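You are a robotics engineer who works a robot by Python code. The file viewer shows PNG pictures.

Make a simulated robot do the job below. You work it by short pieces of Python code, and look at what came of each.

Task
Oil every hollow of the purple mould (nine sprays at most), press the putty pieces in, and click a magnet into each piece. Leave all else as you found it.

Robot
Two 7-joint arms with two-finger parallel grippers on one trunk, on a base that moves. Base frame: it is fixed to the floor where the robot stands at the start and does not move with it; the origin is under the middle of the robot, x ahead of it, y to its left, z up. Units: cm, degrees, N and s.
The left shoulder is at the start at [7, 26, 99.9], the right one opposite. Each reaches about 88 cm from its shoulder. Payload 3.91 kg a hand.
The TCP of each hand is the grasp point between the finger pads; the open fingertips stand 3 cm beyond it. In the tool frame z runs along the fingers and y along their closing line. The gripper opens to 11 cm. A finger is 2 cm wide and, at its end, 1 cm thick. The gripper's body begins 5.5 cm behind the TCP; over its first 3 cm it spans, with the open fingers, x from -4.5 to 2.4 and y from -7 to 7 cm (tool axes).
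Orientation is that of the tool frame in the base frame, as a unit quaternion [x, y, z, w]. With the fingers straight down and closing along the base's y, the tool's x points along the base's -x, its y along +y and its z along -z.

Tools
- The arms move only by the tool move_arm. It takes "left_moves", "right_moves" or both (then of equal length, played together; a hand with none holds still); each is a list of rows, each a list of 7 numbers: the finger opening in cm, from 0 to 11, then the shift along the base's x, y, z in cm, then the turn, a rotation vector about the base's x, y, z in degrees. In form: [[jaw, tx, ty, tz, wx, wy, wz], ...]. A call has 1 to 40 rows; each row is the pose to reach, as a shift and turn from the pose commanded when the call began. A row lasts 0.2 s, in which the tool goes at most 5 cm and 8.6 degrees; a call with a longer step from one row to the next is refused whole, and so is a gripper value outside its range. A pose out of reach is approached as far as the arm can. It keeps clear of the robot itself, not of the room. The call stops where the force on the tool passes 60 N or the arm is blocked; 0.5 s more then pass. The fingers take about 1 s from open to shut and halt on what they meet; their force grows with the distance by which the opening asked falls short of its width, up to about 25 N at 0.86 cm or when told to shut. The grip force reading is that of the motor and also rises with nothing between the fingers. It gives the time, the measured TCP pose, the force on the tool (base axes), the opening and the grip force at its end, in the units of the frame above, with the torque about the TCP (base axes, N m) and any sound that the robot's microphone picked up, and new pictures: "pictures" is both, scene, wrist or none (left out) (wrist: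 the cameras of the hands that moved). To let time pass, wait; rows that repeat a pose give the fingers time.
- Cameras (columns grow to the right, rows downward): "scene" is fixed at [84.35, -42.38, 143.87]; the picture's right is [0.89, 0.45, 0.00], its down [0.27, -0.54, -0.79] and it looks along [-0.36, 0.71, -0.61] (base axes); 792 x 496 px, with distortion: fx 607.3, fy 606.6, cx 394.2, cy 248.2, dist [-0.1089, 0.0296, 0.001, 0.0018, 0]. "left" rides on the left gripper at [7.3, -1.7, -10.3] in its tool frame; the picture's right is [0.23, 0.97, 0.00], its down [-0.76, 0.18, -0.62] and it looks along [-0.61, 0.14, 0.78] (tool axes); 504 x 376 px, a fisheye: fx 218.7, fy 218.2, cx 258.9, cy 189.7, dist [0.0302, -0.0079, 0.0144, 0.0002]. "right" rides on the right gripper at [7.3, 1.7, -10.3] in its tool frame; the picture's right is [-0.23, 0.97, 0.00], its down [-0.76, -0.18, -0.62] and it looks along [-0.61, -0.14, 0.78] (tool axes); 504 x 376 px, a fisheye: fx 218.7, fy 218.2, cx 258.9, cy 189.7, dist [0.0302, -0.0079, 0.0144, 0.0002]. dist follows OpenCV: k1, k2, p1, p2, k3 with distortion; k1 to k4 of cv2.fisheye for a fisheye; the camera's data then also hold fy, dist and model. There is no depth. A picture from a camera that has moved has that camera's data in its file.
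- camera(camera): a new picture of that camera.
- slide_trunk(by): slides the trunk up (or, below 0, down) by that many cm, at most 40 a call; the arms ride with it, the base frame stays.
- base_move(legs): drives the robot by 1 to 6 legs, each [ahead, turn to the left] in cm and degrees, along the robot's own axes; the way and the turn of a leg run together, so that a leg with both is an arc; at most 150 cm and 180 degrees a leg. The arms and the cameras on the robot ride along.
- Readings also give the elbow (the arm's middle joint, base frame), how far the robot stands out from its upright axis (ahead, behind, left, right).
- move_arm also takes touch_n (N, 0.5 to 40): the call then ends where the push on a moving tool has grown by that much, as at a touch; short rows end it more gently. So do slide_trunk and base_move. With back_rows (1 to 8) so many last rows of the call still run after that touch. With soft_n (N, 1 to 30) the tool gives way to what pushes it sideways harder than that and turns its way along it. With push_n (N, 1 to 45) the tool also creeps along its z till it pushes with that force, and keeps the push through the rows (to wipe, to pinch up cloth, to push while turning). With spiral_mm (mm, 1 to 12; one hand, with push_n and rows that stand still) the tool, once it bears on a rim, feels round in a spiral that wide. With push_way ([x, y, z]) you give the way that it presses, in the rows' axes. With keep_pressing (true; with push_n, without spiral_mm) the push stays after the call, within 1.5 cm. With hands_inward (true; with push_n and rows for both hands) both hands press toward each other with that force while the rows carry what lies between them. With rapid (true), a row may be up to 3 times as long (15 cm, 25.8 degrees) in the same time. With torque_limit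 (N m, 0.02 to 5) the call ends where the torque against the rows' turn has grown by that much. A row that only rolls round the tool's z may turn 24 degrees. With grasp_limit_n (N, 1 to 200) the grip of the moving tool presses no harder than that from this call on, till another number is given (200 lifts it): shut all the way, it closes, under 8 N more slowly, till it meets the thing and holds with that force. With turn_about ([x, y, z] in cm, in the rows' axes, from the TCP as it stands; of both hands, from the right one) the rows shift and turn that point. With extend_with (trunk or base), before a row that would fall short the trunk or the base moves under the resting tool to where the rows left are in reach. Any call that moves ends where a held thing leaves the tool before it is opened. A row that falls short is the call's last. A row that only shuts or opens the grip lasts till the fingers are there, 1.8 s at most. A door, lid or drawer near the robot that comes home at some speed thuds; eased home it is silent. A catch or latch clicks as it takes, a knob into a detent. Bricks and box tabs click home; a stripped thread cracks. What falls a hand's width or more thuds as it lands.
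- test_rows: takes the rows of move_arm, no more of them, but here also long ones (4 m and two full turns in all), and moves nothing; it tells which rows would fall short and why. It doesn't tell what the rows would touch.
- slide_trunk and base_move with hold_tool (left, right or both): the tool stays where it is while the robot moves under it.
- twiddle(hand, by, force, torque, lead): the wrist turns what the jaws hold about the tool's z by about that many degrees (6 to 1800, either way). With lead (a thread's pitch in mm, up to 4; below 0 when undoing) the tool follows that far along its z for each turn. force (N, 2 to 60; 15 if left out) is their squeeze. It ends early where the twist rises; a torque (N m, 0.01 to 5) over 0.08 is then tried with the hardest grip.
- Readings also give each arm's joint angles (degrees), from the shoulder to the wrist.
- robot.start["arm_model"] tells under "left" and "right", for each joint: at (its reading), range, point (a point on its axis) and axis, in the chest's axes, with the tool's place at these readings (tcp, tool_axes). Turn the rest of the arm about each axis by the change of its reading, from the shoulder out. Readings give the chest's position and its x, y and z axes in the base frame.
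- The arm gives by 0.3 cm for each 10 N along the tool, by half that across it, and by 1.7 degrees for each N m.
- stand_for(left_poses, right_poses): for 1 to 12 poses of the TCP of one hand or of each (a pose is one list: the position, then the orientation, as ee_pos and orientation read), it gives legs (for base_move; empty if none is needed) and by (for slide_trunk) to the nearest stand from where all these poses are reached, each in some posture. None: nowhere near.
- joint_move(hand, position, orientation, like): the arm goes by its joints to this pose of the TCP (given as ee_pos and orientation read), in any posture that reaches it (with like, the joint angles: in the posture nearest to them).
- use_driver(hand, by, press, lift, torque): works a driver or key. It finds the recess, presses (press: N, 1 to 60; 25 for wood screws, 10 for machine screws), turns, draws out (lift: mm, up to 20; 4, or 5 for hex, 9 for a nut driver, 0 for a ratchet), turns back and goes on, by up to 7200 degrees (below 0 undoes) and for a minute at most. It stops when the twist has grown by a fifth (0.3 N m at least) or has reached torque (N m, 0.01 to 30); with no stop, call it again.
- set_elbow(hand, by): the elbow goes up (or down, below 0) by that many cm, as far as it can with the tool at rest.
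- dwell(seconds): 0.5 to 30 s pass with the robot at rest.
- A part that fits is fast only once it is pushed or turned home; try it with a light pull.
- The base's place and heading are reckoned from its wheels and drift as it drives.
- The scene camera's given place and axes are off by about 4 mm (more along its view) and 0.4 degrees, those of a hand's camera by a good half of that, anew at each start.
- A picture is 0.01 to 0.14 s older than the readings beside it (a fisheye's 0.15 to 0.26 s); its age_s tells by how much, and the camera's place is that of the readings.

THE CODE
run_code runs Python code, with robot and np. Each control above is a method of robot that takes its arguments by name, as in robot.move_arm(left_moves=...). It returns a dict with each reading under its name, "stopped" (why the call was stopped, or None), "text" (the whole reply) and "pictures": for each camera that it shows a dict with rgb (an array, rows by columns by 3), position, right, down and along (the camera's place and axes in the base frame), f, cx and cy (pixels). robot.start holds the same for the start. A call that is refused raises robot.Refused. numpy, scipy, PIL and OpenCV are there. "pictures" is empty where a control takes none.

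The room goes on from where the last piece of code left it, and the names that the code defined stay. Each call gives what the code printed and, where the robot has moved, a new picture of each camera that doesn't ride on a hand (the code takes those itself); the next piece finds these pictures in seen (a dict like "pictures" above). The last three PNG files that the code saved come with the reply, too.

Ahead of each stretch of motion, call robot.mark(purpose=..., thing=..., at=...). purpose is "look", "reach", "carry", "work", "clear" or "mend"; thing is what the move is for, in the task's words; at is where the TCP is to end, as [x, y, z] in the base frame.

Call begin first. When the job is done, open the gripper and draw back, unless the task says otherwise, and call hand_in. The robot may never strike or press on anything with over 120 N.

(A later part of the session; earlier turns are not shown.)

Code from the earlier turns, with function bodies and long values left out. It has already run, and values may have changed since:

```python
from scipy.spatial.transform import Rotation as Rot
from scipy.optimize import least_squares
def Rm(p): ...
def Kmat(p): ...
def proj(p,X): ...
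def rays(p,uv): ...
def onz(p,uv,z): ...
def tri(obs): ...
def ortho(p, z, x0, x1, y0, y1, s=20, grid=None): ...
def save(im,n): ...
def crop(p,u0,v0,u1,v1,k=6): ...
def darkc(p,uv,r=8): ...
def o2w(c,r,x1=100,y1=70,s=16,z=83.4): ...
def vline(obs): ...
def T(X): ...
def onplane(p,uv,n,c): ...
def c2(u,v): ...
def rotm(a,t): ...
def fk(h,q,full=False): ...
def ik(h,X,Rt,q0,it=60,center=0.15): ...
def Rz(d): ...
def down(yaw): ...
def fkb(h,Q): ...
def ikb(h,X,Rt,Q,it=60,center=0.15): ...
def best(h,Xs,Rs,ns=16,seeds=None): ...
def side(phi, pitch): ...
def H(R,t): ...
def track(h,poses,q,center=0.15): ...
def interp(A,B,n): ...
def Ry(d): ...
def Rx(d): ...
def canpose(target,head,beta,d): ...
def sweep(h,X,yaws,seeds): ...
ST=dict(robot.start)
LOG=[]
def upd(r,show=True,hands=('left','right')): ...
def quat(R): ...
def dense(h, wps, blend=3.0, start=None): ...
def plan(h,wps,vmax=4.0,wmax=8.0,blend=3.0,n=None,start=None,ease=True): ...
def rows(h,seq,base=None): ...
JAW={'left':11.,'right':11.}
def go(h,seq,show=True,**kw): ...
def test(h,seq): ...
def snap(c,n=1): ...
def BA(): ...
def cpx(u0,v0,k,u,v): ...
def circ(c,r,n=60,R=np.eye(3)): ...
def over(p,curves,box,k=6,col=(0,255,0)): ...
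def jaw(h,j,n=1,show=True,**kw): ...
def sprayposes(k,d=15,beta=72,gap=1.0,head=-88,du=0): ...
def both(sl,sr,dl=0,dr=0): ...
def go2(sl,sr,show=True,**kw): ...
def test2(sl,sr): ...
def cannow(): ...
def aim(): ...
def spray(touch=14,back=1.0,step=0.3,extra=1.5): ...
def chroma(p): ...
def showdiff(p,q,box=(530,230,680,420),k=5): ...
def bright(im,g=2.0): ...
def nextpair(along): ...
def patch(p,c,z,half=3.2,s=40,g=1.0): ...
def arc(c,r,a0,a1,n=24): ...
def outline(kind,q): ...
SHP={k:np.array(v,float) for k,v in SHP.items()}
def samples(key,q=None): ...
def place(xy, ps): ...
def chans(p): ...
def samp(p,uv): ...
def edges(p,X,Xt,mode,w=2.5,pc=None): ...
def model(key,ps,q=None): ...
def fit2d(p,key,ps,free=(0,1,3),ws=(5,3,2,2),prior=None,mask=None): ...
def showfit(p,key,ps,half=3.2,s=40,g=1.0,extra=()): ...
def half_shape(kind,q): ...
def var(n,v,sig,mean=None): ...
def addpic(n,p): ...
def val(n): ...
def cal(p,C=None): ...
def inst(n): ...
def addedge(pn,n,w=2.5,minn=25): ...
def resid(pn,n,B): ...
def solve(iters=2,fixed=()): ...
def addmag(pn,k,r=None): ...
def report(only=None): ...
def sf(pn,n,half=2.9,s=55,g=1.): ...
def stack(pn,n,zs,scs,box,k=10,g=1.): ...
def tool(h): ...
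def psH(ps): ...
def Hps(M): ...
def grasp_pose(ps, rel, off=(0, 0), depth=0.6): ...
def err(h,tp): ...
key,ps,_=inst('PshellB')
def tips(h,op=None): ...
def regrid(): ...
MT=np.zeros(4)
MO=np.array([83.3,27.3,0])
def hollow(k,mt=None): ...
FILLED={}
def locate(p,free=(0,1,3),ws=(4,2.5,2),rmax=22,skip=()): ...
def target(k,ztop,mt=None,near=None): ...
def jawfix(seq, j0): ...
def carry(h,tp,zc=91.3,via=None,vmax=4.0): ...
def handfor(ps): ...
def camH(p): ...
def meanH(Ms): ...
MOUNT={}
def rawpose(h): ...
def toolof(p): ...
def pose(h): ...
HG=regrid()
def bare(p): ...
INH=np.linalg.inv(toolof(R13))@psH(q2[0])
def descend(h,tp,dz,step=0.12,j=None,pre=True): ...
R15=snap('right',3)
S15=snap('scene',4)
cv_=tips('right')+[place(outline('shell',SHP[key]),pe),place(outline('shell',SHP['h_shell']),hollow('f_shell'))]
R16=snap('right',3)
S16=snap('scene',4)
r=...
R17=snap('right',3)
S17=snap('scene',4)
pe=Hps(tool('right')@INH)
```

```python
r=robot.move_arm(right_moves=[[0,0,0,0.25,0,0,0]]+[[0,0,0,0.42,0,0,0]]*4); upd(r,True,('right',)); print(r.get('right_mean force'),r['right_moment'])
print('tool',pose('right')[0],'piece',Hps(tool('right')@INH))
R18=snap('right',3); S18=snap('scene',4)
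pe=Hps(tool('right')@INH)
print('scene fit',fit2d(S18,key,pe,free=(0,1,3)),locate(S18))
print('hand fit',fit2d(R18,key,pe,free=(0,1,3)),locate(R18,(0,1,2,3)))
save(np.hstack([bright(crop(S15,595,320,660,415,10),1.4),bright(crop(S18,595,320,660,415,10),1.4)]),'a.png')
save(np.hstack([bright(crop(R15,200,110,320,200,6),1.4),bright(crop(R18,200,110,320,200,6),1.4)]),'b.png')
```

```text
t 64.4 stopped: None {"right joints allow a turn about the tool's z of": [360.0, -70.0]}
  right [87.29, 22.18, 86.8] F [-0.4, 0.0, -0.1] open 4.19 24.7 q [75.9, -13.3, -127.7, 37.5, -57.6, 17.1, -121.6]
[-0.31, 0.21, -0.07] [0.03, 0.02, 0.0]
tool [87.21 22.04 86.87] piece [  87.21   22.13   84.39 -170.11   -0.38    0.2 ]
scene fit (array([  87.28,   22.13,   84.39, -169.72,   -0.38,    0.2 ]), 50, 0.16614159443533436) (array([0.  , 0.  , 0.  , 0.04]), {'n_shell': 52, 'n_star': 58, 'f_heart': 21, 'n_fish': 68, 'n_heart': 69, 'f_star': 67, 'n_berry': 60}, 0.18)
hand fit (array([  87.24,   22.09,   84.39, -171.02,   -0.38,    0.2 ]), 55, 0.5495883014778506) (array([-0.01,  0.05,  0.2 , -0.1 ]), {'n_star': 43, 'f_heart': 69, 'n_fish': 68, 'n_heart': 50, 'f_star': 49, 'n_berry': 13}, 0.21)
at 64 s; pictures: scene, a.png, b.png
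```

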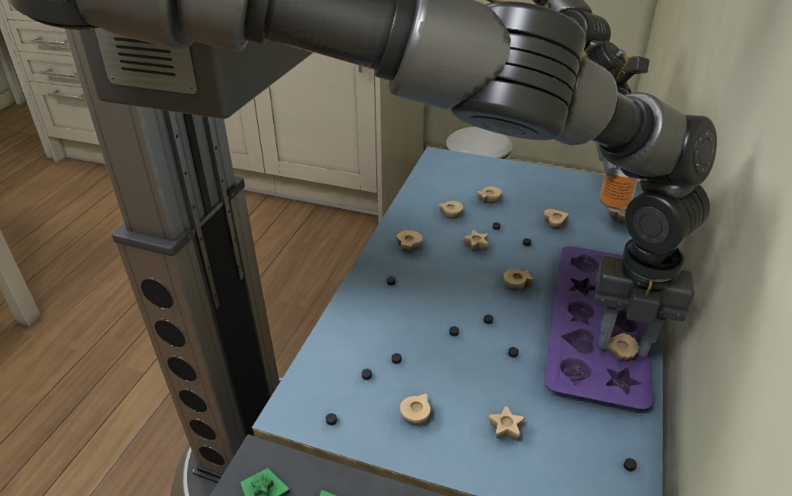

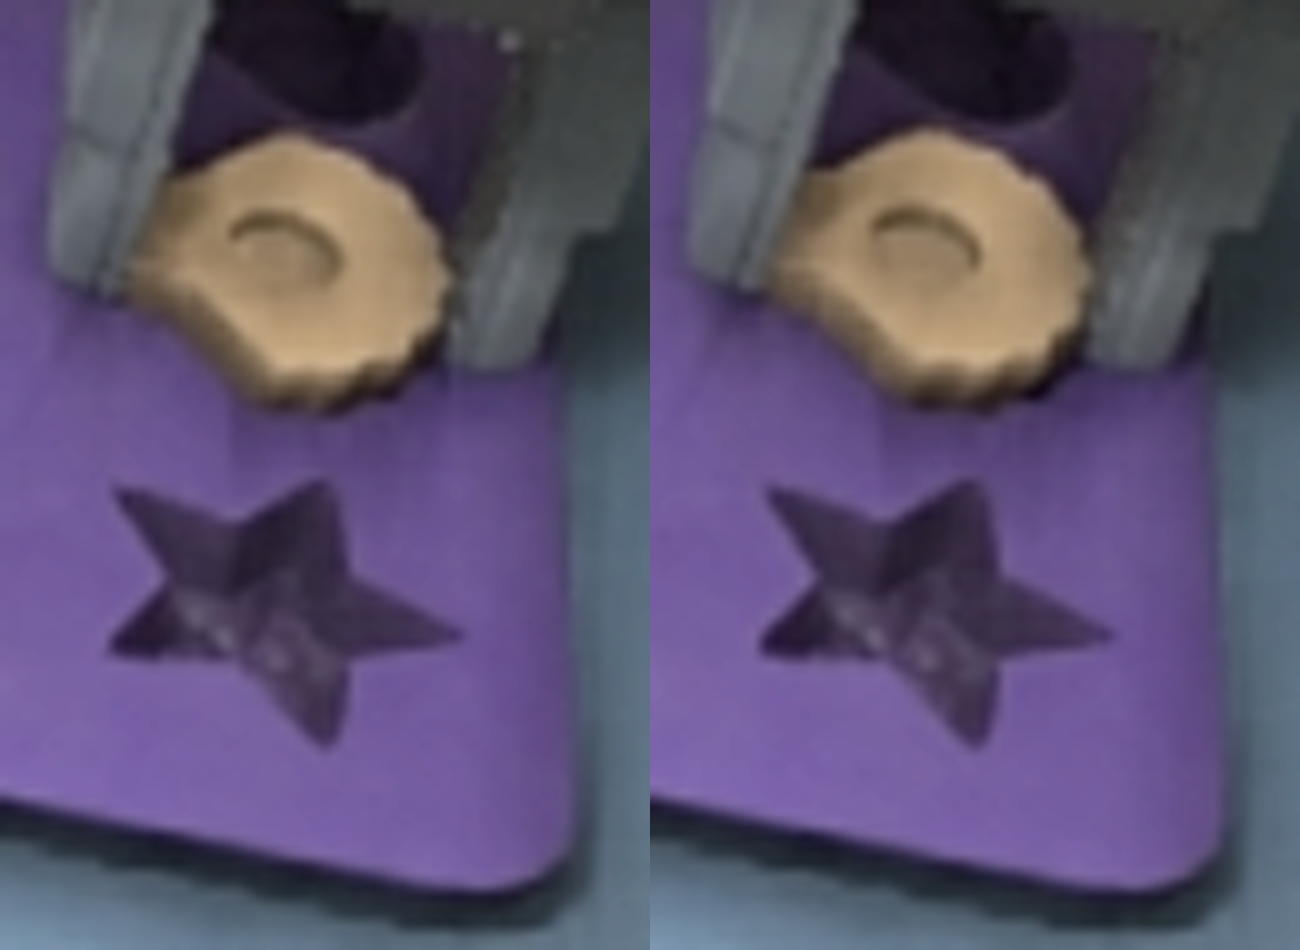

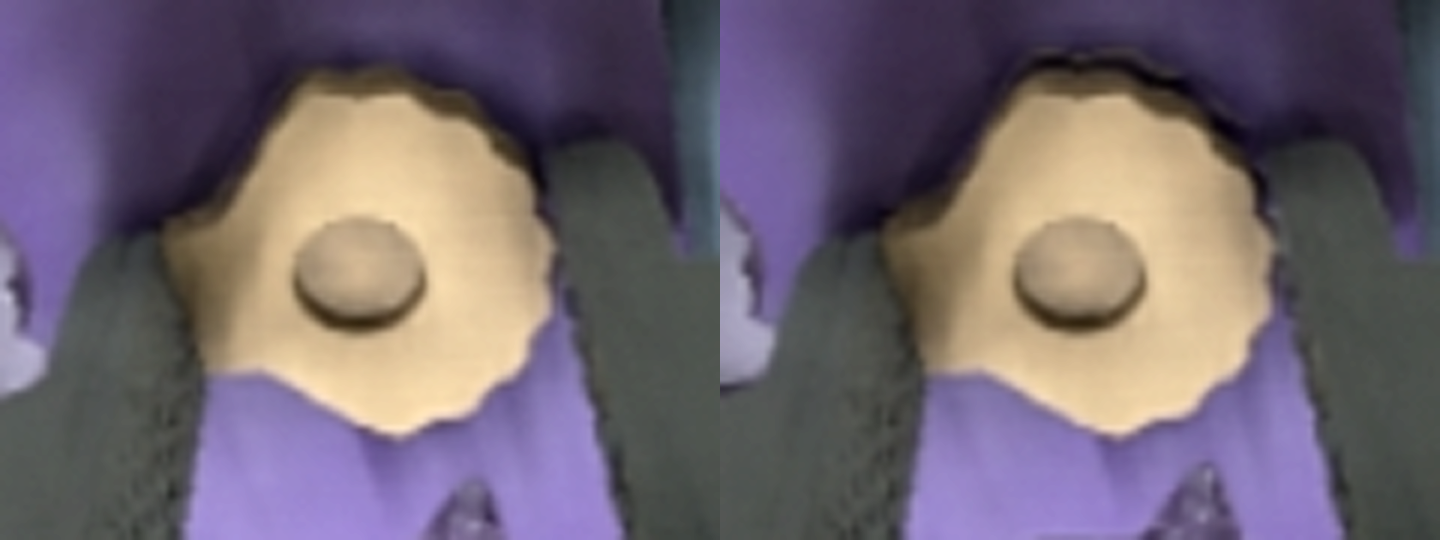

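```python
robot.mark(purpose='work',thing='press the shell putty piece into its hollow',at=[87.3,22.1,87.9])
r=robot.move_arm(right_moves=[[5.0,0.04,0.03,-0.1,0,0,0]]*2+[[5.0,0.04,0.03,0.5,0,0,0],[5.0,0.05,0.05,1.1,0,0,0],[1.6,0.05,0.05,1.1,0,0,0]]); JAW['right']=1.6; upd(r,True,('right',))
print('tool',pose('right')[0])
R19=snap('right',3); S19=snap('scene',4)
def stereo(ps_,key,ps,free=(0,1,2,3),ws=(4,2.5,2),prior=None):
    ps=np.array(ps,float); free=list(free); pcs_=[cal(p) for p in ps_]; p0=ps.copy()
    for w in ws:
        X,Xt=model(key,ps); E=[edges(p,X,Xt,key[0],w,pc) for p,pc in zip(ps_,pcs_)]; xy=samples(key)[0]
        def f(x):
            q=ps.copy(); q[free]=x; return np.concatenate([((proj(pc,place(xy[ok],q))-e[ok])*n[ok]).sum(1) for pc,(e,n,ok,b) in zip(pcs_,E)]+[(x-p0[free])*0.05])
        s=least_squares(f,ps[free],loss='cauchy',f_scale=0.4); ps[free]=s.x
    return ps,[int(e[2].sum()) for e in E],round(float(np.median(np.abs(s.fun))*1.48),2)
def anchor(p,free=(0,1,2,3)):
    # shift the picture's pose so that the hollows lie where they are known to be
    q=bare(p); mt,ks,e=locate(q,free); d=mt-MT; Z=Rz(-d[3])
    q['position']=Z@(p['position']-MO-mt[:3])+MO+MT[:3]
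    for a in ('right','down','along'): q[a]=Z@p[a]
    q['shift']=d; return q
pe=target('f_shell',84.15)
print('scene',fit2d(S19,key,pe),'hollow',hollow('f_shell'))
for a,b in [(R15,S15),(R18,S18),(R19,S19)]: print(stereo([anchor(a),b],key,pe))
save(np.hstack([bright(crop(S15,595,320,660,375,11),1.4),bright(crop(S19,595,320,660,375,11),1.4)]),'a.png')
save(np.hstack([bright(crop(R15,200,100,320,200,6),1.4),bright(crop(R19,200,100,320,200,6),1.4)]),'b.png')
```

```text
t 66.3 stopped: None {"right joints allow a turn about the tool's z of": [360.0, -70.0]}
  right [87.18, 22.17, 87.98] F [0.2, 1.2, -0.6] open 1.58 0.0 q [77.5, -12.5, -126.5, 40.0, -58.5, 16.4, -120.9]
tool [87.45 22.18 87.92]
scene (array([ 87.31,  22.11,  84.15, 188.32]), 35, 0.2767824541245176) hollow [ 87.3   22.16  83.65 190.24]
(array([ 87.42,  22.28,  84.21, 189.25]), [56, 53], 0.28)
(array([ 87.27,  22.15,  84.35, 189.22]), [55, 50], 0.34)
(array([ 87.31,  22.14,  84.12, 189.77]), [33, 35], 0.31)
at 66 s; pictures: scene, a.png, b.png
```

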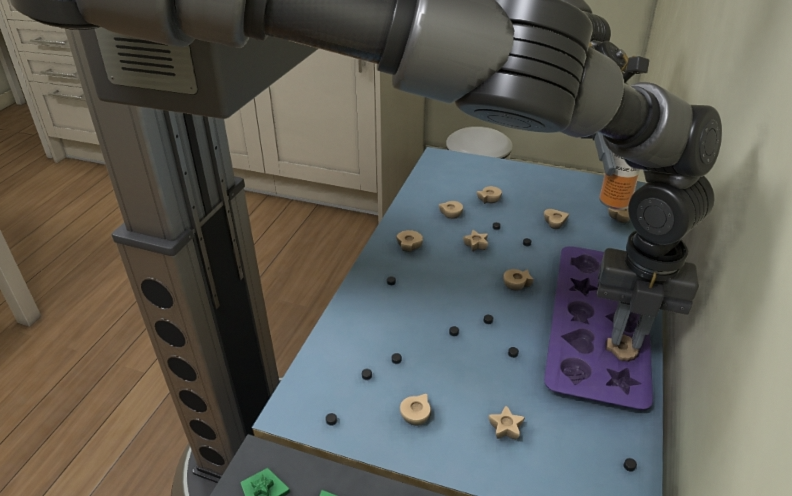

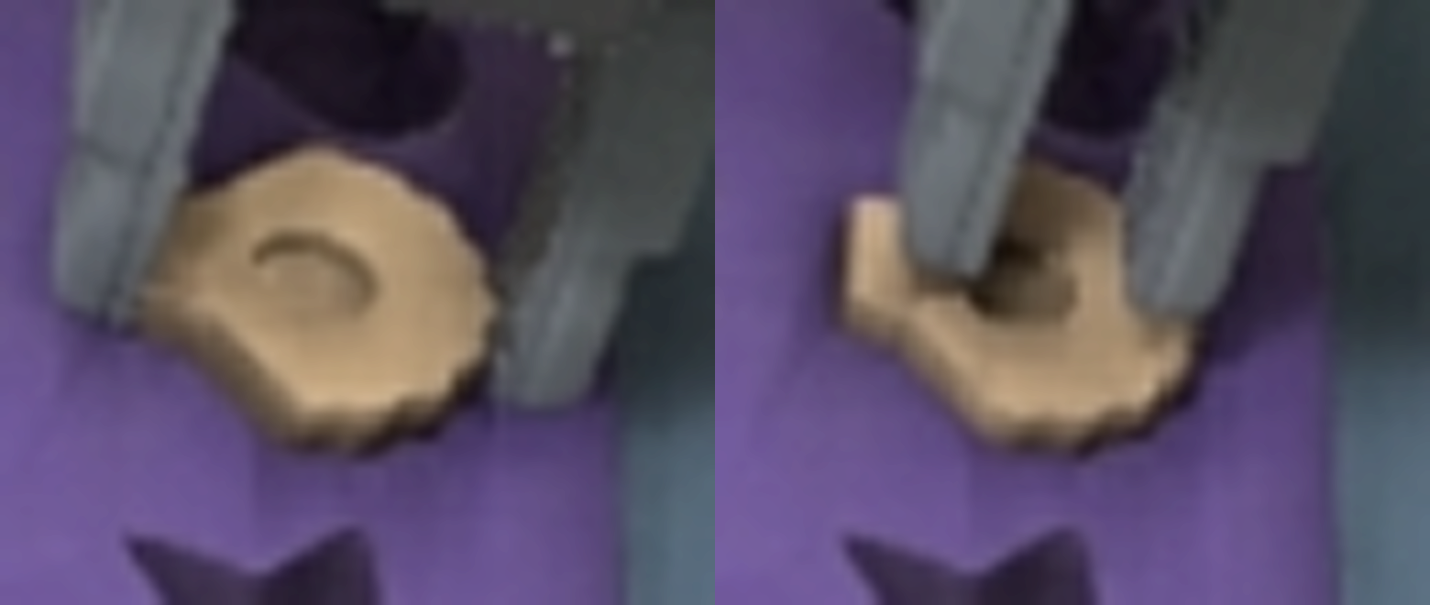

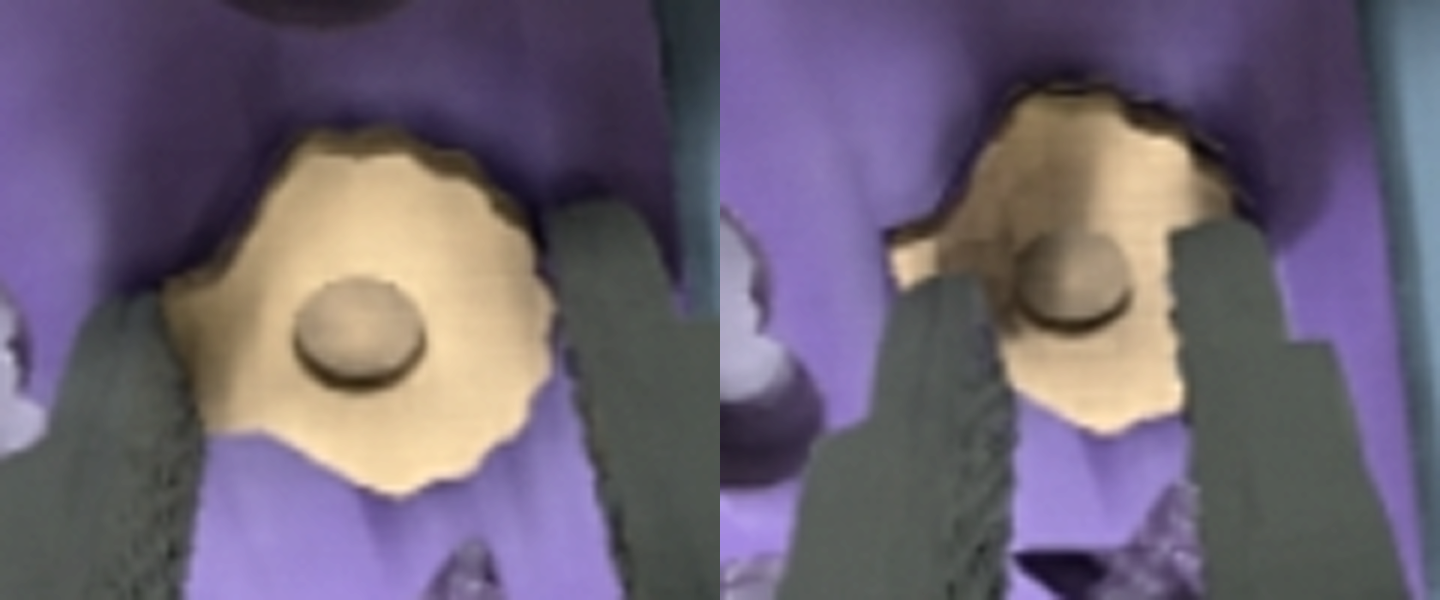

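```python
rows_=[[1.6,0,0,-0.35,0,0,0],[1.6,0,0,-0.7,0,0,0]]+[[1.6,0,0,-0.7-0.2*i,0,0,0] for i in range(1,10)]
r=robot.move_arm(right_moves=rows_,touch_n=28); upd(r,True,('right',))
print('tool',pose('right')[0])
R20=snap('right',3); S20=snap('scene',4)
a_=anchor(R20); print('tool anchored',toolof(a_)[:3,3],stereo([a_,S20],key,pe))
save(np.hstack([bright(crop(S19,595,320,660,375,11),1.4),bright(crop(S20,595,320,660,375,11),1.4)]),'a.png')
save(np.hstack([bright(crop(R19,200,100,320,200,6),1.4),bright(crop(R20,200,100,320,200,6),1.4)]),'b.png')
```

```text
t 68.9 stopped: stopped in row 11 (right hand): the force on the tool changed by as much as was asked; the commanded pose now lies on the row's line, as far along as the tool got {"right joints allow a turn about the tool's z of": [360.0, -70.0]}
  right [87.35, 22.18, 87.23] F [-0.2, -0.6, 3.4] open 1.58 0.0 q [76.1, -13.8, -128.2, 36.5, -57.7, 18.2, -121.9]
tool [87.44 22.18 87.13]
tool anchored [87.42 22.13 87.06] (array([ 87.29,  22.13,  84.08, 189.38]), [20, 29], 0.3)
at 69 s; pictures: scene, a.png, b.png
```

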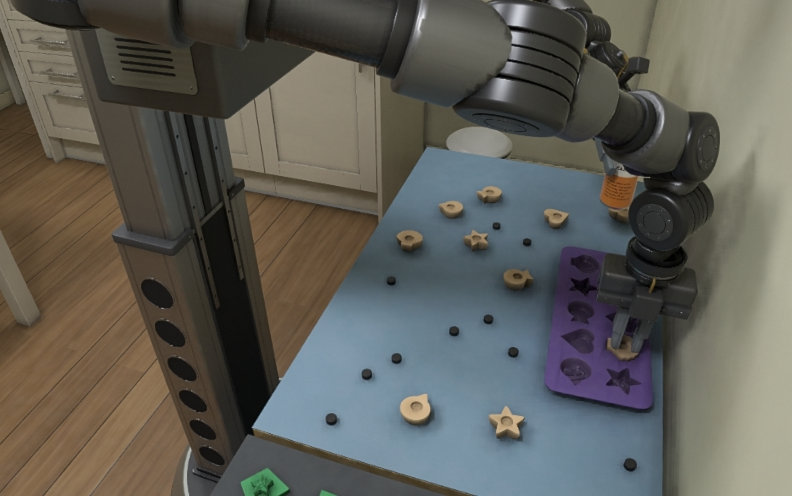

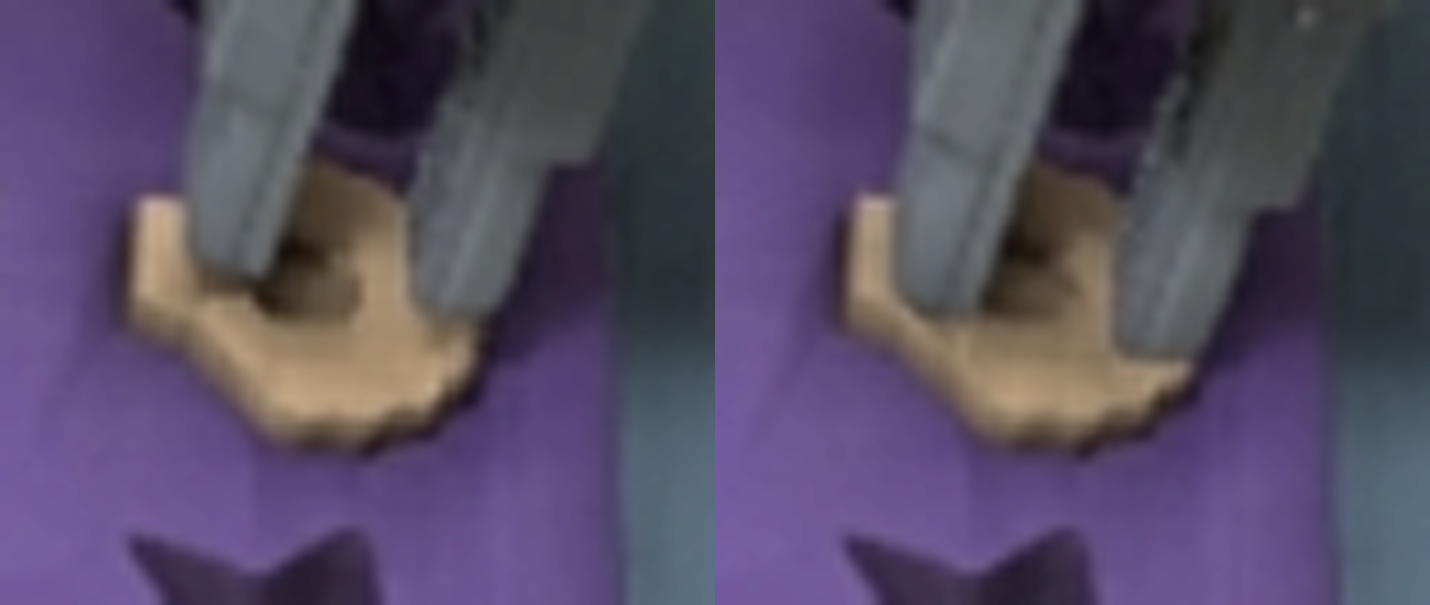

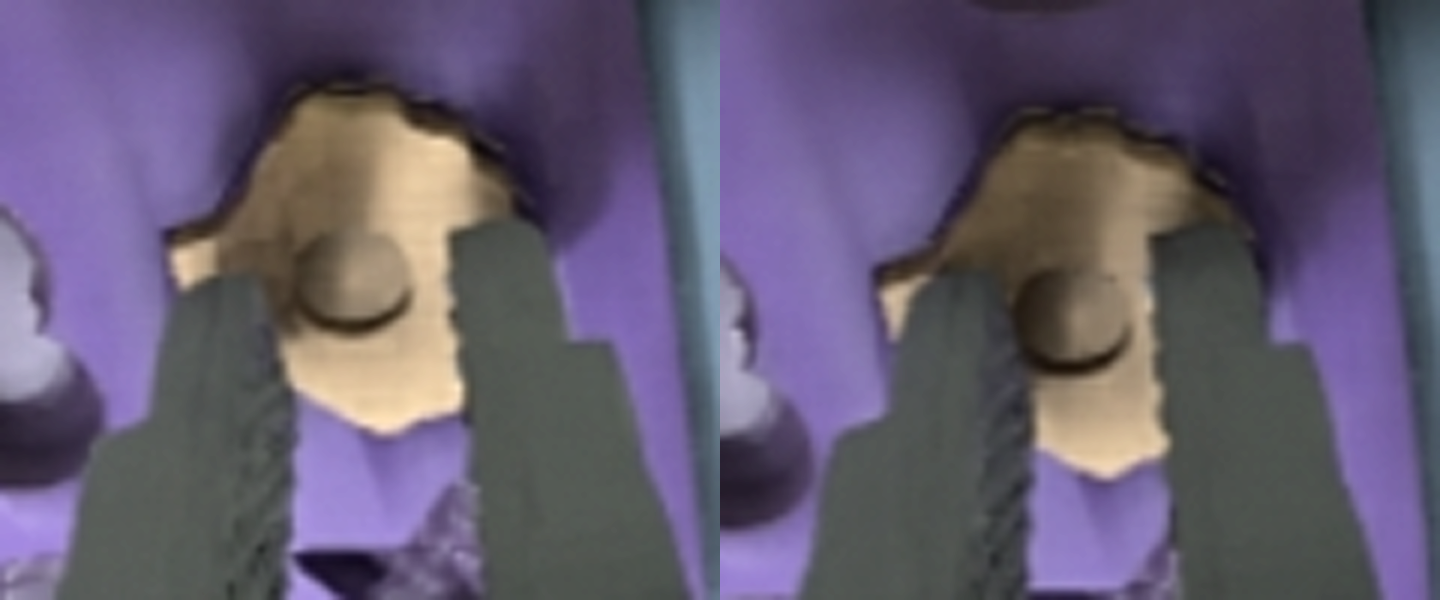

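```python
robot.mark(purpose='work',thing='check the shell putty piece with a light pull',at=[87.3,22.1,86.75])
r=robot.move_arm(right_moves=[[1.6,0,0,0.45,0,0,0],[5.0,-0.1,0,0.45,0,0,0],[5.0,-0.1,0,0.0,0,0,0],[5.0,-0.1,0,-0.22,0,0,0]]); JAW['right']=5; upd(r,True,('right',))
Ra=snap('right',2); print(toolof(anchor(Ra))[:3,3])
jaw('right',0.)
Rb=snap('right',2); Sb=snap('scene',3); print(toolof(anchor(Rb))[:3,3],stereo([anchor(Rb),Sb],key,pe))
r=robot.move_arm(right_moves=[[0,0,0,0.12,0,0,0]]+[[0,0,0,0.25,0,0,0]]*4); upd(r,True,('right',)); print(r.get('right_mean force'),r['right_moment'])
Rc=snap('right',2); Sc_=snap('scene',3); print(toolof(Rc)[:3,3],toolof(anchor(Rc))[:3,3],stereo([anchor(Rc),Sc_],key,pe),locate(Sc_))
save(np.hstack([bright(crop(Sb,595,320,660,415,10),1.4),bright(crop(Sc_,595,320,660,415,10),1.4)]),'a.png')
save(np.hstack([bright(crop(Rb,200,110,320,200,6),1.4),bright(crop(Rc,200,110,320,200,6),1.4)]),'b.png')
```

```text
t 70.5 stopped: None {"right joints allow a turn about the tool's z of": [360.0, -70.0]}
  right [87.14, 22.38, 86.62] F [0.7, -1.3, -0.2] open 4.96 0.0 q [76.0, -13.1, -127.4, 38.4, -57.2, 16.4, -121.2]
[87.21 22.08 86.74]
t 71.6 stopped: None {"right joints allow a turn about the tool's z of": [360.0, -70.0]}
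  right [87.16, 22.38, 86.61] F [0.8, 0.4, 0.3] open 4.14 24.9 q [75.9, -13.1, -127.5, 38.4, -57.2, 16.4, -121.2]
[87.2  22.14 86.64] (array([ 87.27,  22.13,  84.13, 189.05]), [55, 49], 0.28)
t 72.7 stopped: None {"right joints allow a turn about the tool's z of": [360.0, -70.0]}
  right [87.16, 22.11, 86.86] F [-0.1, 0.6, 0.8] open 4.14 25.0 q [76.2, -12.9, -127.4, 38.6, -57.4, 16.5, -121.2]
[0.51, 0.35, -0.08] [-0.02, 0.01, 0.02]
[87.26 22.24 86.74] [87.26 22.05 86.81] (array([ 87.32,  22.04,  84.3 , 189.38]), [54, 50], 0.29) (array([-0.01, -0.02,  0.  , -0.07]), {'n_shell': 51, 'n_star': 58, 'f_heart': 25, 'n_fish': 68, 'n_heart': 69, 'f_star': 67, 'n_berry': 60}, 0.18)
at 73 s; pictures: scene, a.png, b.png
```

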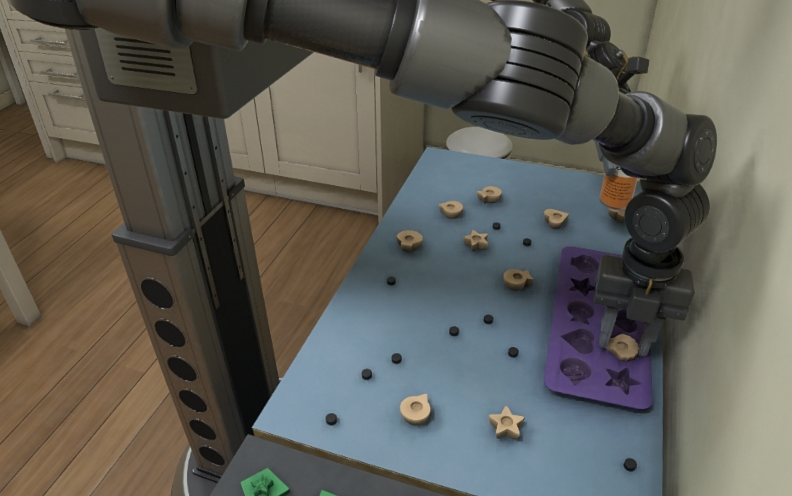

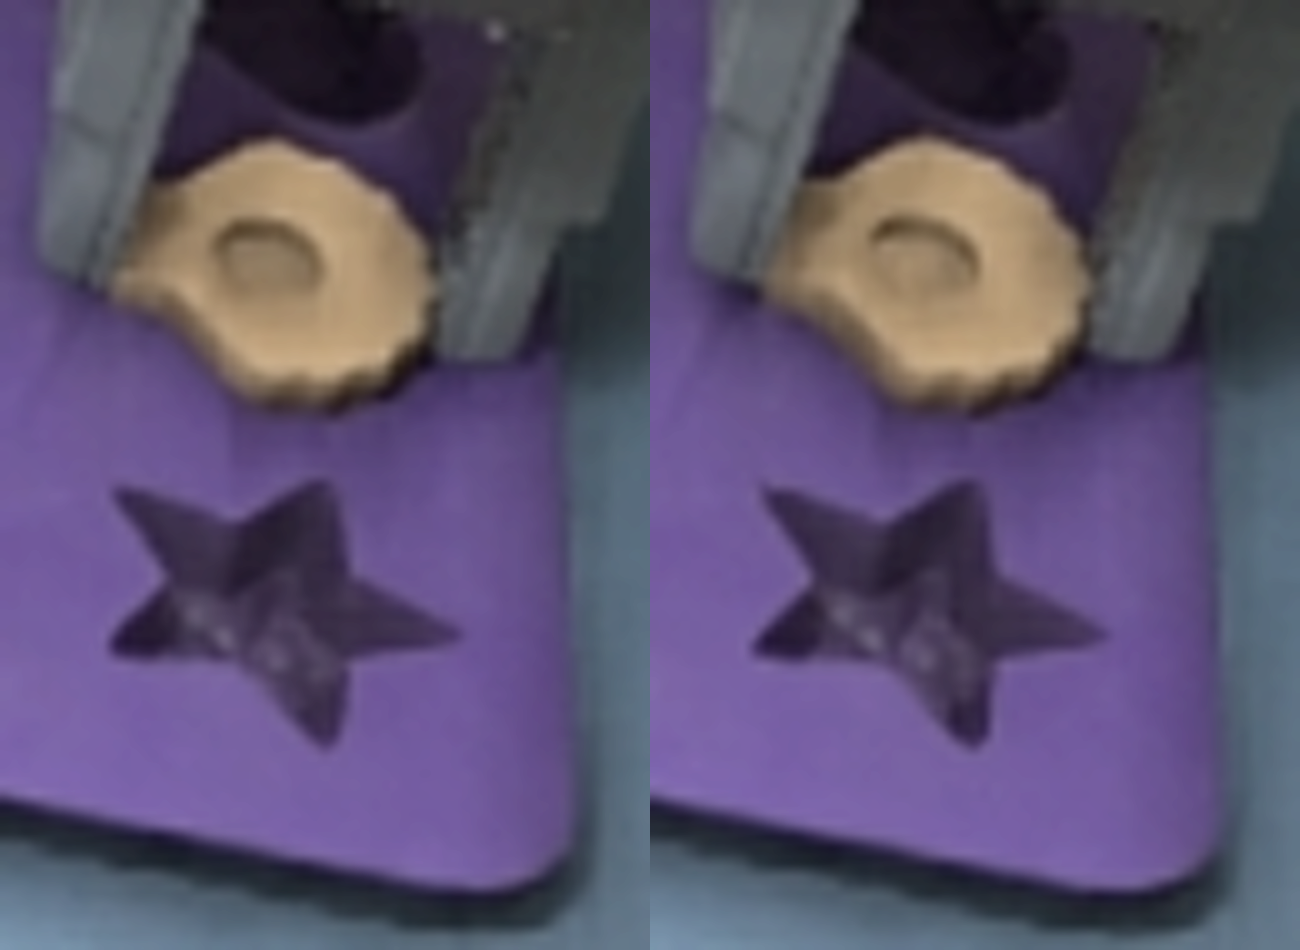

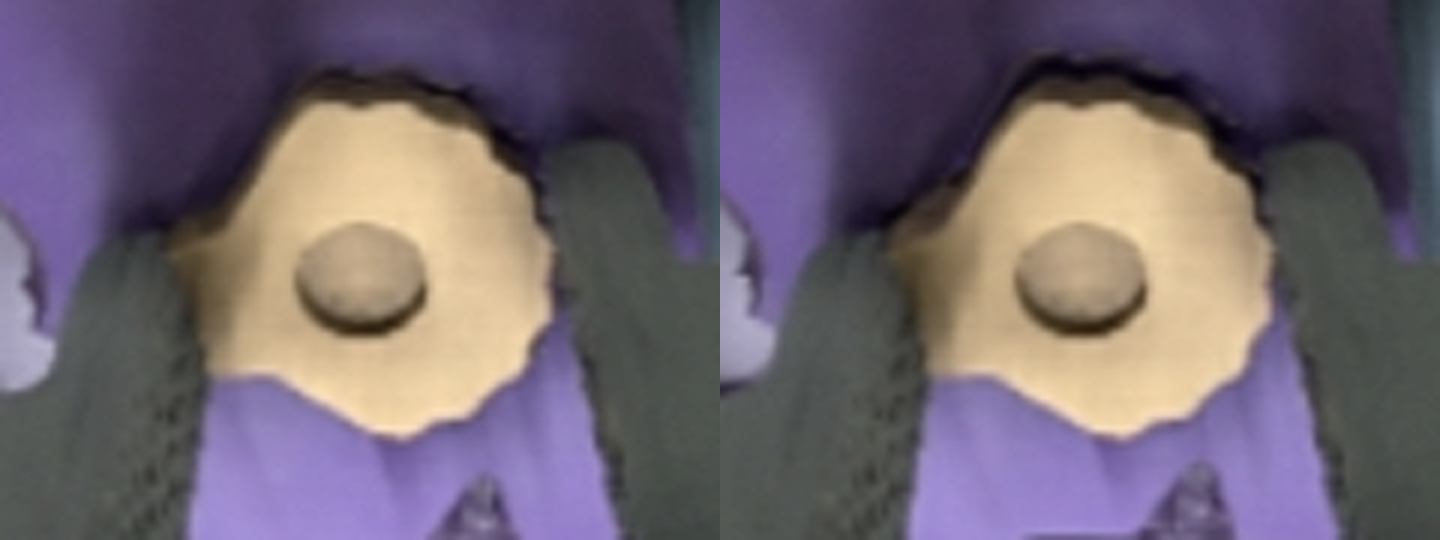

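```python
robot.mark(purpose='work',thing='press the shell putty piece home again',at=[87.3,22.1,87.1])
def rel(h,rws,show=True,**kw):
    rws=[[float(x) for x in list(r_)+[0]*(7-len(r_))] for r_ in rws]
    r=robot.move_arm(**{h+'_moves':rws},**kw); JAW[h]=rws[-1][0]; return upd(r,show,(h,))
rel('right',[[0,0,0,0.7],[0,0,0.03,1.6],[0,0,0.06,2.0],[0,0,0.08,1.5],[0,0,0.08,0.7],[0,0,0.08,0.2],[0,0,0.08,0.0],[0,0,0.08,-0.1],[5.0,0,0.08,-0.1],[5.0,0.03,0.08,0.4],[5.0,0.05,0.08,0.8],[1.6,0.05,0.08,0.8]])
Ra=snap('right',2); Sa=snap('scene',3); print(toolof(anchor(Ra))[:3,3],stereo([anchor(Ra),Sa],key,pe))
r=rel('right',[[1.6,0,0,-0.3]]+[[1.6,0,0,-0.5]]*7,push_n=36); print(r.get('right_mean force'))
Rb=snap('right',2); Sb=snap('scene',3); print(toolof(anchor(Rb))[:3,3],stereo([anchor(Rb),Sb],key,pe),locate(Sb))
save(np.hstack([bright(crop(Sa,595,320,660,375,11),1.4),bright(crop(Sb,595,320,660,375,11),1.4)]),'a.png')
save(np.hstack([bright(crop(Ra,200,100,320,200,6),1.4),bright(crop(Rb,200,100,320,200,6),1.4)]),'b.png')
```

```text
t 76.4 stopped: None {"right joints allow a turn about the tool's z of": [360.0, -70.0]}
  right [87.15, 22.3, 87.6] F [-0.1, -0.3, 0.1] open 1.63 0.1 q [77.3, -12.5, -126.6, 40.5, -58.0, 16.0, -120.4]
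[87.2  22.23 87.6 ] (array([ 87.27,  22.18,  84.08, 190.2 ]), [22, 37], 0.4)
t 78.2 stopped: None {"right joints allow a turn about the tool's z of": [320.0, -60.0]}
  right [87.02, 22.24, 87.09] F [-7.4, -7.1, 36.5] open 1.62 0.0 q [75.8, -13.9, -128.4, 36.5, -57.1, 17.9, -121.6]
[-6.28, -6.46, 34.36]
[87.13 22.17 87.02] (array([ 87.31,  22.18,  84.06, 188.97]), [20, 25], 0.31) (array([-0.01, -0.02,  0.  , -0.1 ]), {'n_shell': 48, 'n_star': 56, 'f_heart': 16, 'n_fish': 68, 'f_shell': 16, 'n_heart': 69, 'f_star': 67, 'n_berry': 60}, 0.18)
at 78 s; pictures: scene, a.png, b.png
```

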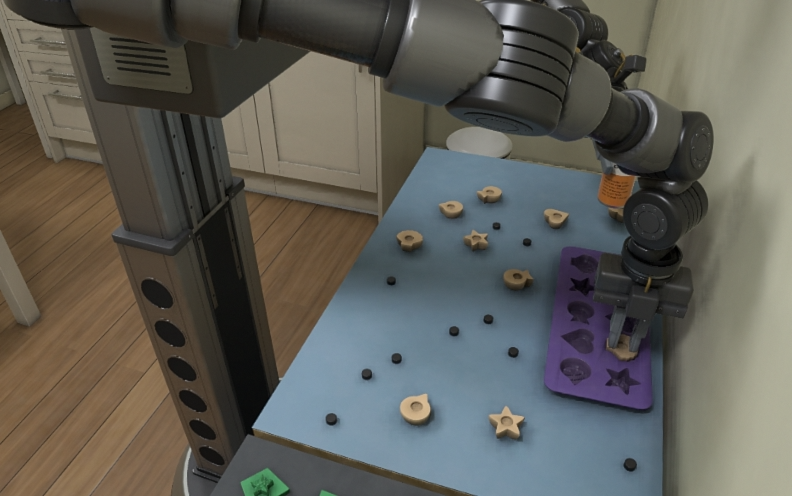

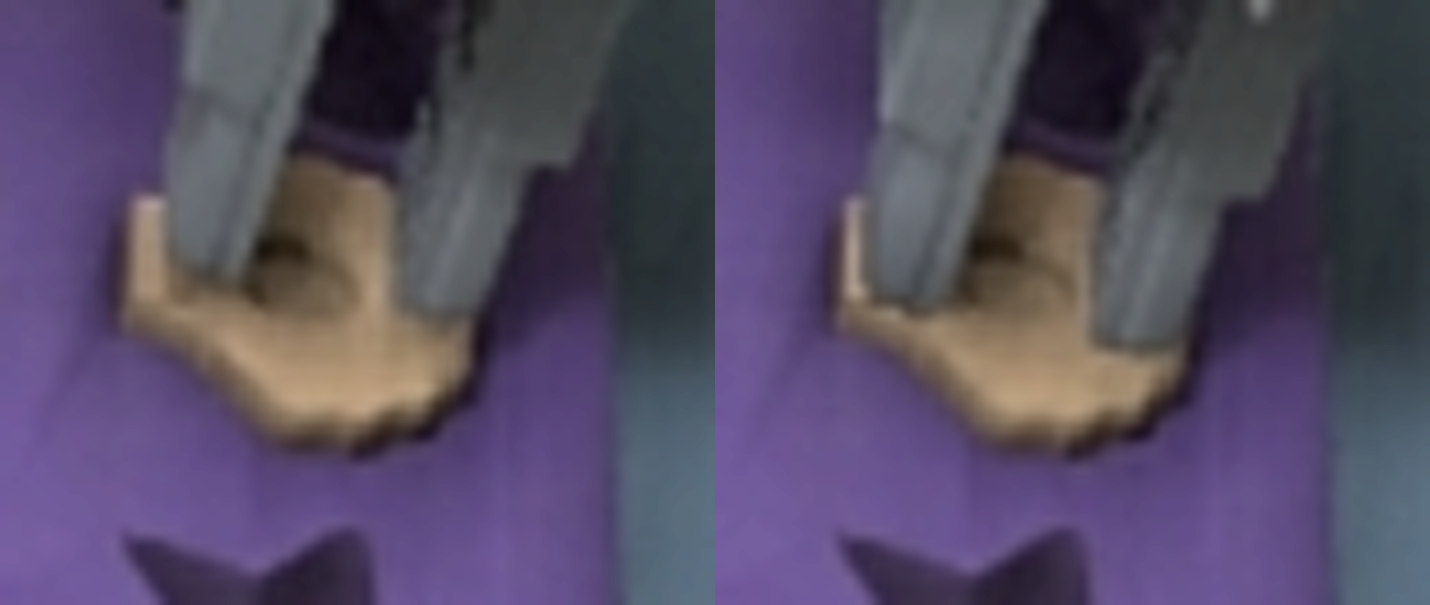

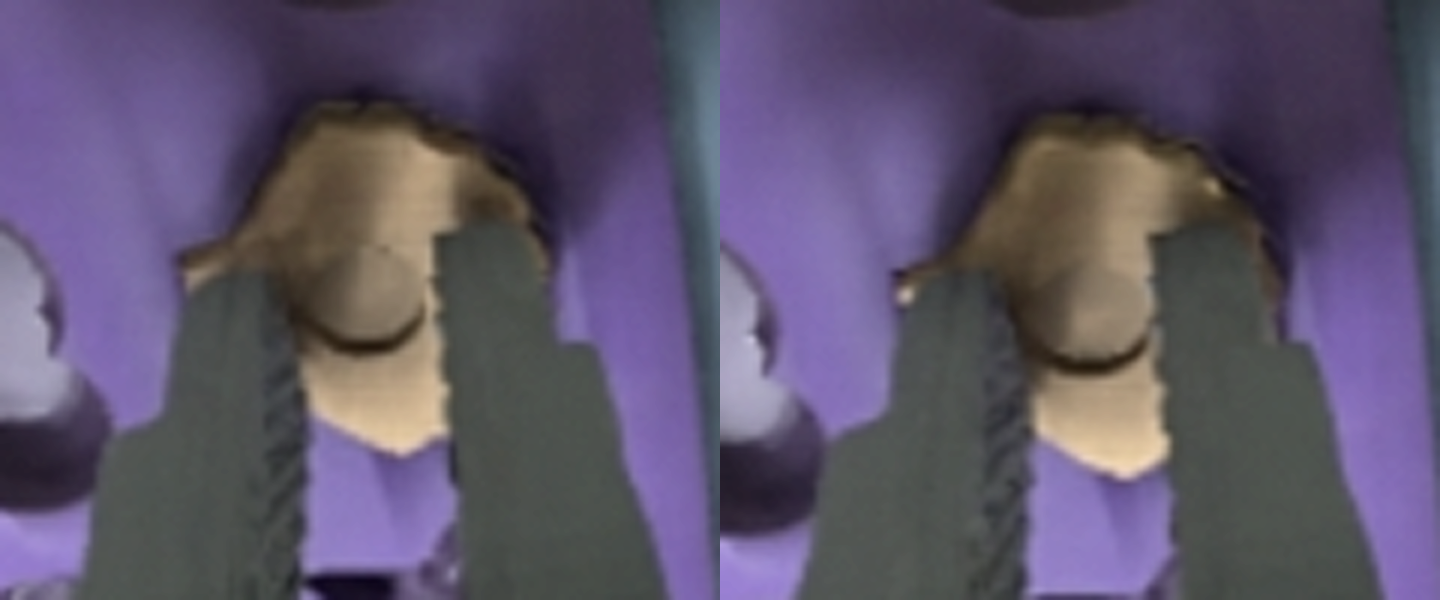

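```python
FILLED['f_shell']='shellB'; MT[:]=[-0.01,-0.02,0,-0.1]
_TC={}
def pose(h):
    k=(h,ST['time'],len(LOG))
    if k not in _TC:
        p=robot.camera(camera=h)['pictures'][h]; p['cam']=h; G=toolof(p); a,Ra_=rawpose(h)
        _TC[k]=(0.6*G[:3,3]+0.4*a,Rot.from_matrix([G[:3,:3],Ra_]).mean([.6,.4]).as_matrix())
    return _TC[k][0].copy(),_TC[k][1].copy()
def look(h,n=3):
    p=snap(h,n); G=tool(h)@MOUNT[h]; p['position']=G[:3,3]; p['right'],p['down'],p['along']=G[:3,:3].T; return p
def cmd(h):
    p,R=pose(h); F=np.array(ST[h+'_wrist_force'],float)
    if F[2]>3: p=p-F*[1/200,1/200,1/24.]
    return p,R
def rows(h,seq,base=None):
    p0,R0=cmd(h) if base is None else base; out=[]; prev=np.zeros(3)
    for p,R,j in seq:
        rv=Rot.from_matrix(R@R0.T).as_rotvec(); a=np.linalg.norm(rv)
        if a>1e-6:
            alt=rv*(1-2*np.pi/a)
            if np.linalg.norm(alt-prev)<np.linalg.norm(rv-prev): rv=alt
        prev=rv
        out.append([float(np.clip(round(j,2),0,11))]+[float(round(x,3)) for x in np.r_[p-p0,np.degrees(rv)]])
    return out
def yawof(R): return np.degrees(np.arctan2(-R[0,1],R[1,1]))
def travel(h,tp,j,zc=91.0,via=None,vmax=4.0,jat=None,mid=None):
    p,R=cmd(h); rv=Rot.from_matrix(tp[1]@R.T).as_rotvec()
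    if via is not None:
        dy=(yawof(tp[1])-yawof(R)-via+180)%360-180+via; rest=Rot.from_matrix(tp[1]@(Rz(dy)@R).T).as_rotvec()
        Ri=lambda s:Rot.from_rotvec(rest*s).as_matrix()@Rz(dy*s)@R
    else: Ri=lambda s:Rot.from_rotvec(rv*s).as_matrix()@R
    a=np.r_[p[:2],max(zc,p[2]+0.5)]; b=np.r_[tp[0][:2],max(zc,tp[0][2]+0.5)]; j0=JAW[h]
    m=(a+b)/2+[0,0,0.7] if mid is None else np.array(mid,float)
    seq=plan(h,[(a,Ri(0.04),j0),(m,Ri(0.52),j0),(b,Ri(0.98),j0),(tp[0],tp[1],j0)],blend=3.0,vmax=vmax,start=(p,R,j0))
    # soft landing
    q=seq[-2]; seq=seq[:-1]+[(tp[0]+(q[0]-tp[0])*0.25,tp[1],j0),(tp[0],tp[1],j0)]
    k=2 if jat is None else jat
    return [(a_,b_,j0 if i<k else j) for i,(a_,b_,c_) in enumerate(seq)]
def run(h,seq,purpose,thing,**kw):
    tt=test(h,seq)
    if 'every row is in reach' not in tt: raise RuntimeError(tt)
    robot.mark(purpose=purpose,thing=thing,at=[float(round(x,1)) for x in seq[-1][0]])
    return go(h,seq,**kw)
def pick(h,name,rel_,off,width,head=None,via=None,depth=0.33,zc=91.0):
    global INH,KEY
    KEY,ps,_=inst('P'+name); thing=name[:-1]+' putty piece'
    if head is not None: ps[3]+=72*np.round((head-ps[3])/72)
    gp=grasp_pose(ps,rel_,off,depth); jo=width+1.5
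    run(h,travel(h,(gp[0]+[0,0,1.3],gp[1]),jo,via=via,zc=zc),'reach',thing)
    p=look(h); q=fit2d(p,KEY,ps); print('seen',q,'d',q[0]-ps)
    assert q[1]>30 and np.abs(q[0]-ps)[:2].max()<0.5
    gp=grasp_pose(q[0],rel_,off,depth); p0=pose(h)[0]
    go(h,[(gp[0]+[0,0,(p0[2]-gp[0][2])*s],gp[1],jo) for s in (0.5,0.12,0)]+[(gp[0],gp[1],0.)])
    p=look(h); q=fit2d(p,KEY,q[0]); INH=np.linalg.inv(tool(h))@psH(q[0]); print('gripped',q,'in hand',INH[:3,3],'err',err(h,gp))
    return p,q[0]
p,q=pick('right','starB',-90,(0.28,0),4.1,head=40)
save(bright(over(cal(p),[place(outline('star',SHP[KEY]),q)],(180,100,340,220),7),1.2),'a.png')
```

```text
t 80.7 stopped: None {"right joints allow a turn about the tool's z of": [320.0, -40.0]}
  right [77.31, 3.9, 87.66] F [0.1, -0.1, 0.4] open 5.62 0.1 q [82.8, 21.1, -125.2, 97.1, -53.6, -10.9, -137.7]
seen (array([76.84,  3.81, 83.84, 39.71]), 53, 0.39190281906089897) d [-0.16  0.05  0.   -0.33]
t 82.6 stopped: None {"right joints allow a turn about the tool's z of": [320.0, -40.0]}
  right [77.09, 4.05, 86.43] F [0.0, 0.3, 0.5] open 3.83 25.2 q [81.3, 20.9, -125.4, 95.9, -52.2, -11.7, -138.8]
gripped (array([76.95,  3.8 , 83.84, 39.74]), 39, 0.5001894808127622) in hand [-0.03 -0.28  2.66] err [ 0.09  0.01 -0.01  0.01 -0.02  0.18]
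at 83 s; pictures: scene, a.png
```

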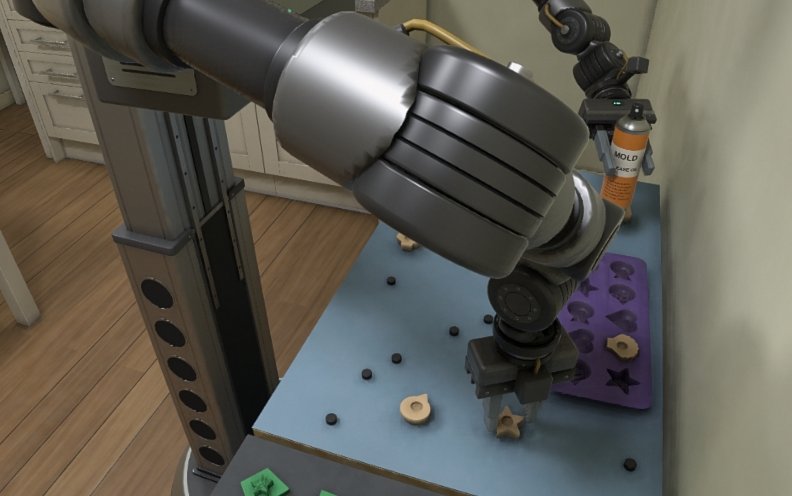

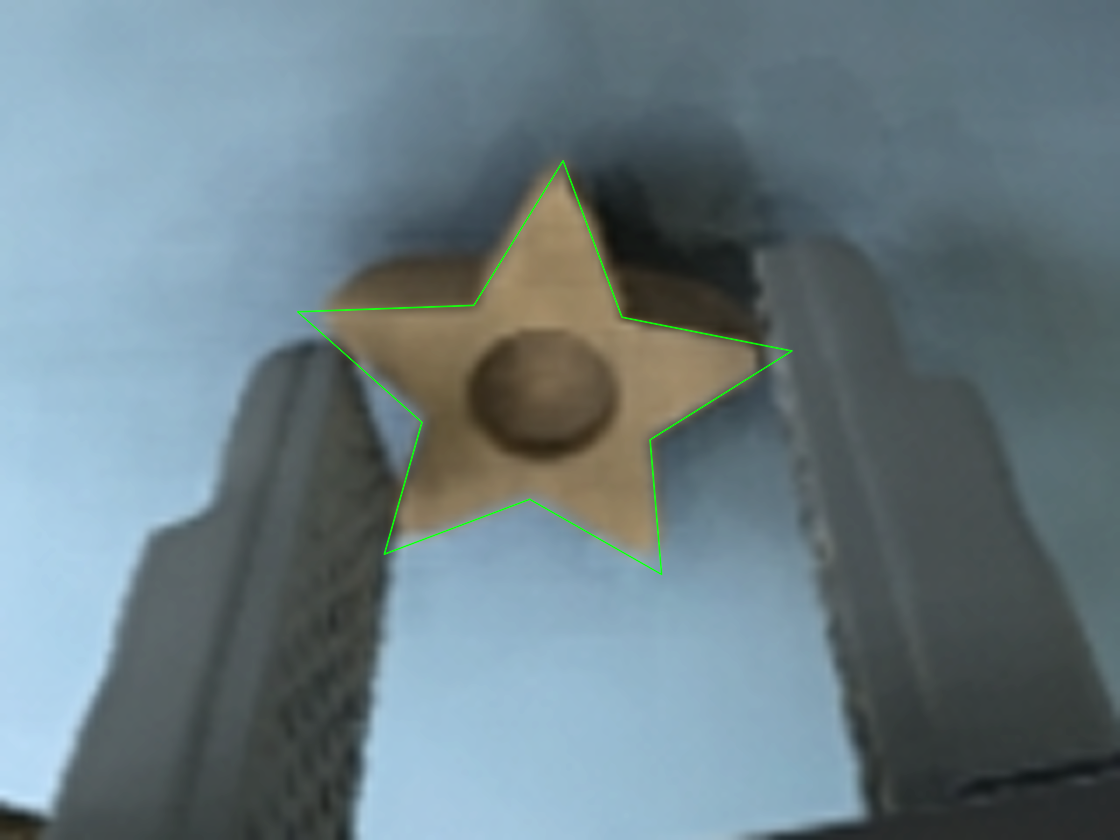

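```python
def hover(h,k,via=None,zc=91.2,mid=None):
    global INH
    near=Hps(tool(h)@INH)[3]+(via or 0)
    tp=handfor(target(k,86.1,near=near))
    run(h,travel(h,tp,JAW[h],via=via,zc=zc,mid=mid),'carry',k[2:]+' putty piece')
    p=look(h); pe=Hps(tool(h)@INH); q=fit2d(p,KEY,pe); q2_=fit2d(p,KEY,pe,free=(0,1,2,3,4,5),prior=[.3,.3,.1,5,5,5])
    mt=locate(p,(0,1,2,3)); print('piece',q,'shift in hand',q[0]-pe,'6dof',q2_[0]-pe); print('mould',mt)
    INH=np.linalg.inv(tool(h))@psH(q[0])
    return p,q[0],mt[0]
def insert(h,k,mt,touch=8,zs=84.75,dz=1.0):
    near=Hps(tool(h)@INH)[3]; tp=handfor(target(k,zs+mt[2],mt,near=near)); print('correction',-err(h,tp))
    robot.mark(purpose='work',thing='press the '+k[2:]+' putty piece into its hollow',at=[float(x) for x in tp[0]-[0,0,0.65]])
    r=go(h,descend(h,tp,dz,step=0.15),touch_n=touch)
    p=look(h); a=anchor(p); pe=Hps(toolof(a)@INH); print('tool',toolof(a)[:3,3],'piece',pe,'hollow',target(k,84.08,near=near),'moment',r[h+'_moment'])
    return p,a,pe
def view(p,q,k=None,mt=None,box=(140,40,380,240),kk=5,g=1.3):
    return bright(over(cal(p),[place(outline(KEY[2:],SHP[KEY]),q)]+[place(outline(x[2:],SHP['h_'+x[2:]]),hollow(x,mt)) for x in HG if x not in FILLED],box,kk),g)
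p,q,mt=hover('right','f_star',via=-30)
save(view(p,q,mt=mt),'a.png')
if np.abs(mt-MT)[:3].max()<0.35:
    p,a,pe=insert('right','f_star',mt); Sa=snap('scene',3); print(stereo([a,Sa],KEY,pe))
    save(np.hstack([bright(crop(p,200,100,320,200,6),1.4),bright(crop(Sa,590,345,660,405,10),1.4)]),'b.png')
```

```text
t 84.7 stopped: None {"right joints allow a turn about the tool's z of": [360.0, -70.0]}
  right [88.41, 16.5, 88.81] F [0.6, 0.5, 0.9] open 3.83 24.4 q [79.6, -1.0, -119.6, 53.5, -59.8, 8.2, -123.1]
piece (array([88.15, 16.49, 86.13,  9.51,  0.22,  0.01]), 43, 0.4969356867702019) shift in hand [ 0.04  0.01  0.   -0.58  0.    0.  ] 6dof [ 0.03 -0.09 -0.13 -0.88  2.25  2.74]
mould (array([-0.03,  0.16, -0.01, -0.04]), {'f_heart': 20, 'n_fish': 45, 'n_heart': 68, 'f_star': 31, 'n_berry': 57}, 0.25)
correction [ 0.08  0.14 -1.39 -0.22 -0.01  0.68]
t 87.4 stopped: stopped in row 10 (right hand): the force on the tool changed by as much as was asked; the commanded pose now lies on the row's line, as far along as the tool got {"right joints allow a turn about the tool's z of": [360.0, -60.0]}
  right [88.43, 16.71, 86.92] F [-1.9, -2.3, 0.7] open 3.83 24.8 q [77.2, -3.4, -121.8, 47.9, -58.5, 9.6, -125.2]
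tool [88.49 16.57 86.82] piece [88.27 16.49 84.16  9.92 -0.48 -0.15] hollow [88.25 16.43 84.08 10.14] moment [-0.08, 0.02, -0.02]
(array([88.26, 16.47, 84.15, 10.33, -0.48, -0.15]), [50, 47], 0.23)
at 87 s; pictures: scene, a.png, b.png
```

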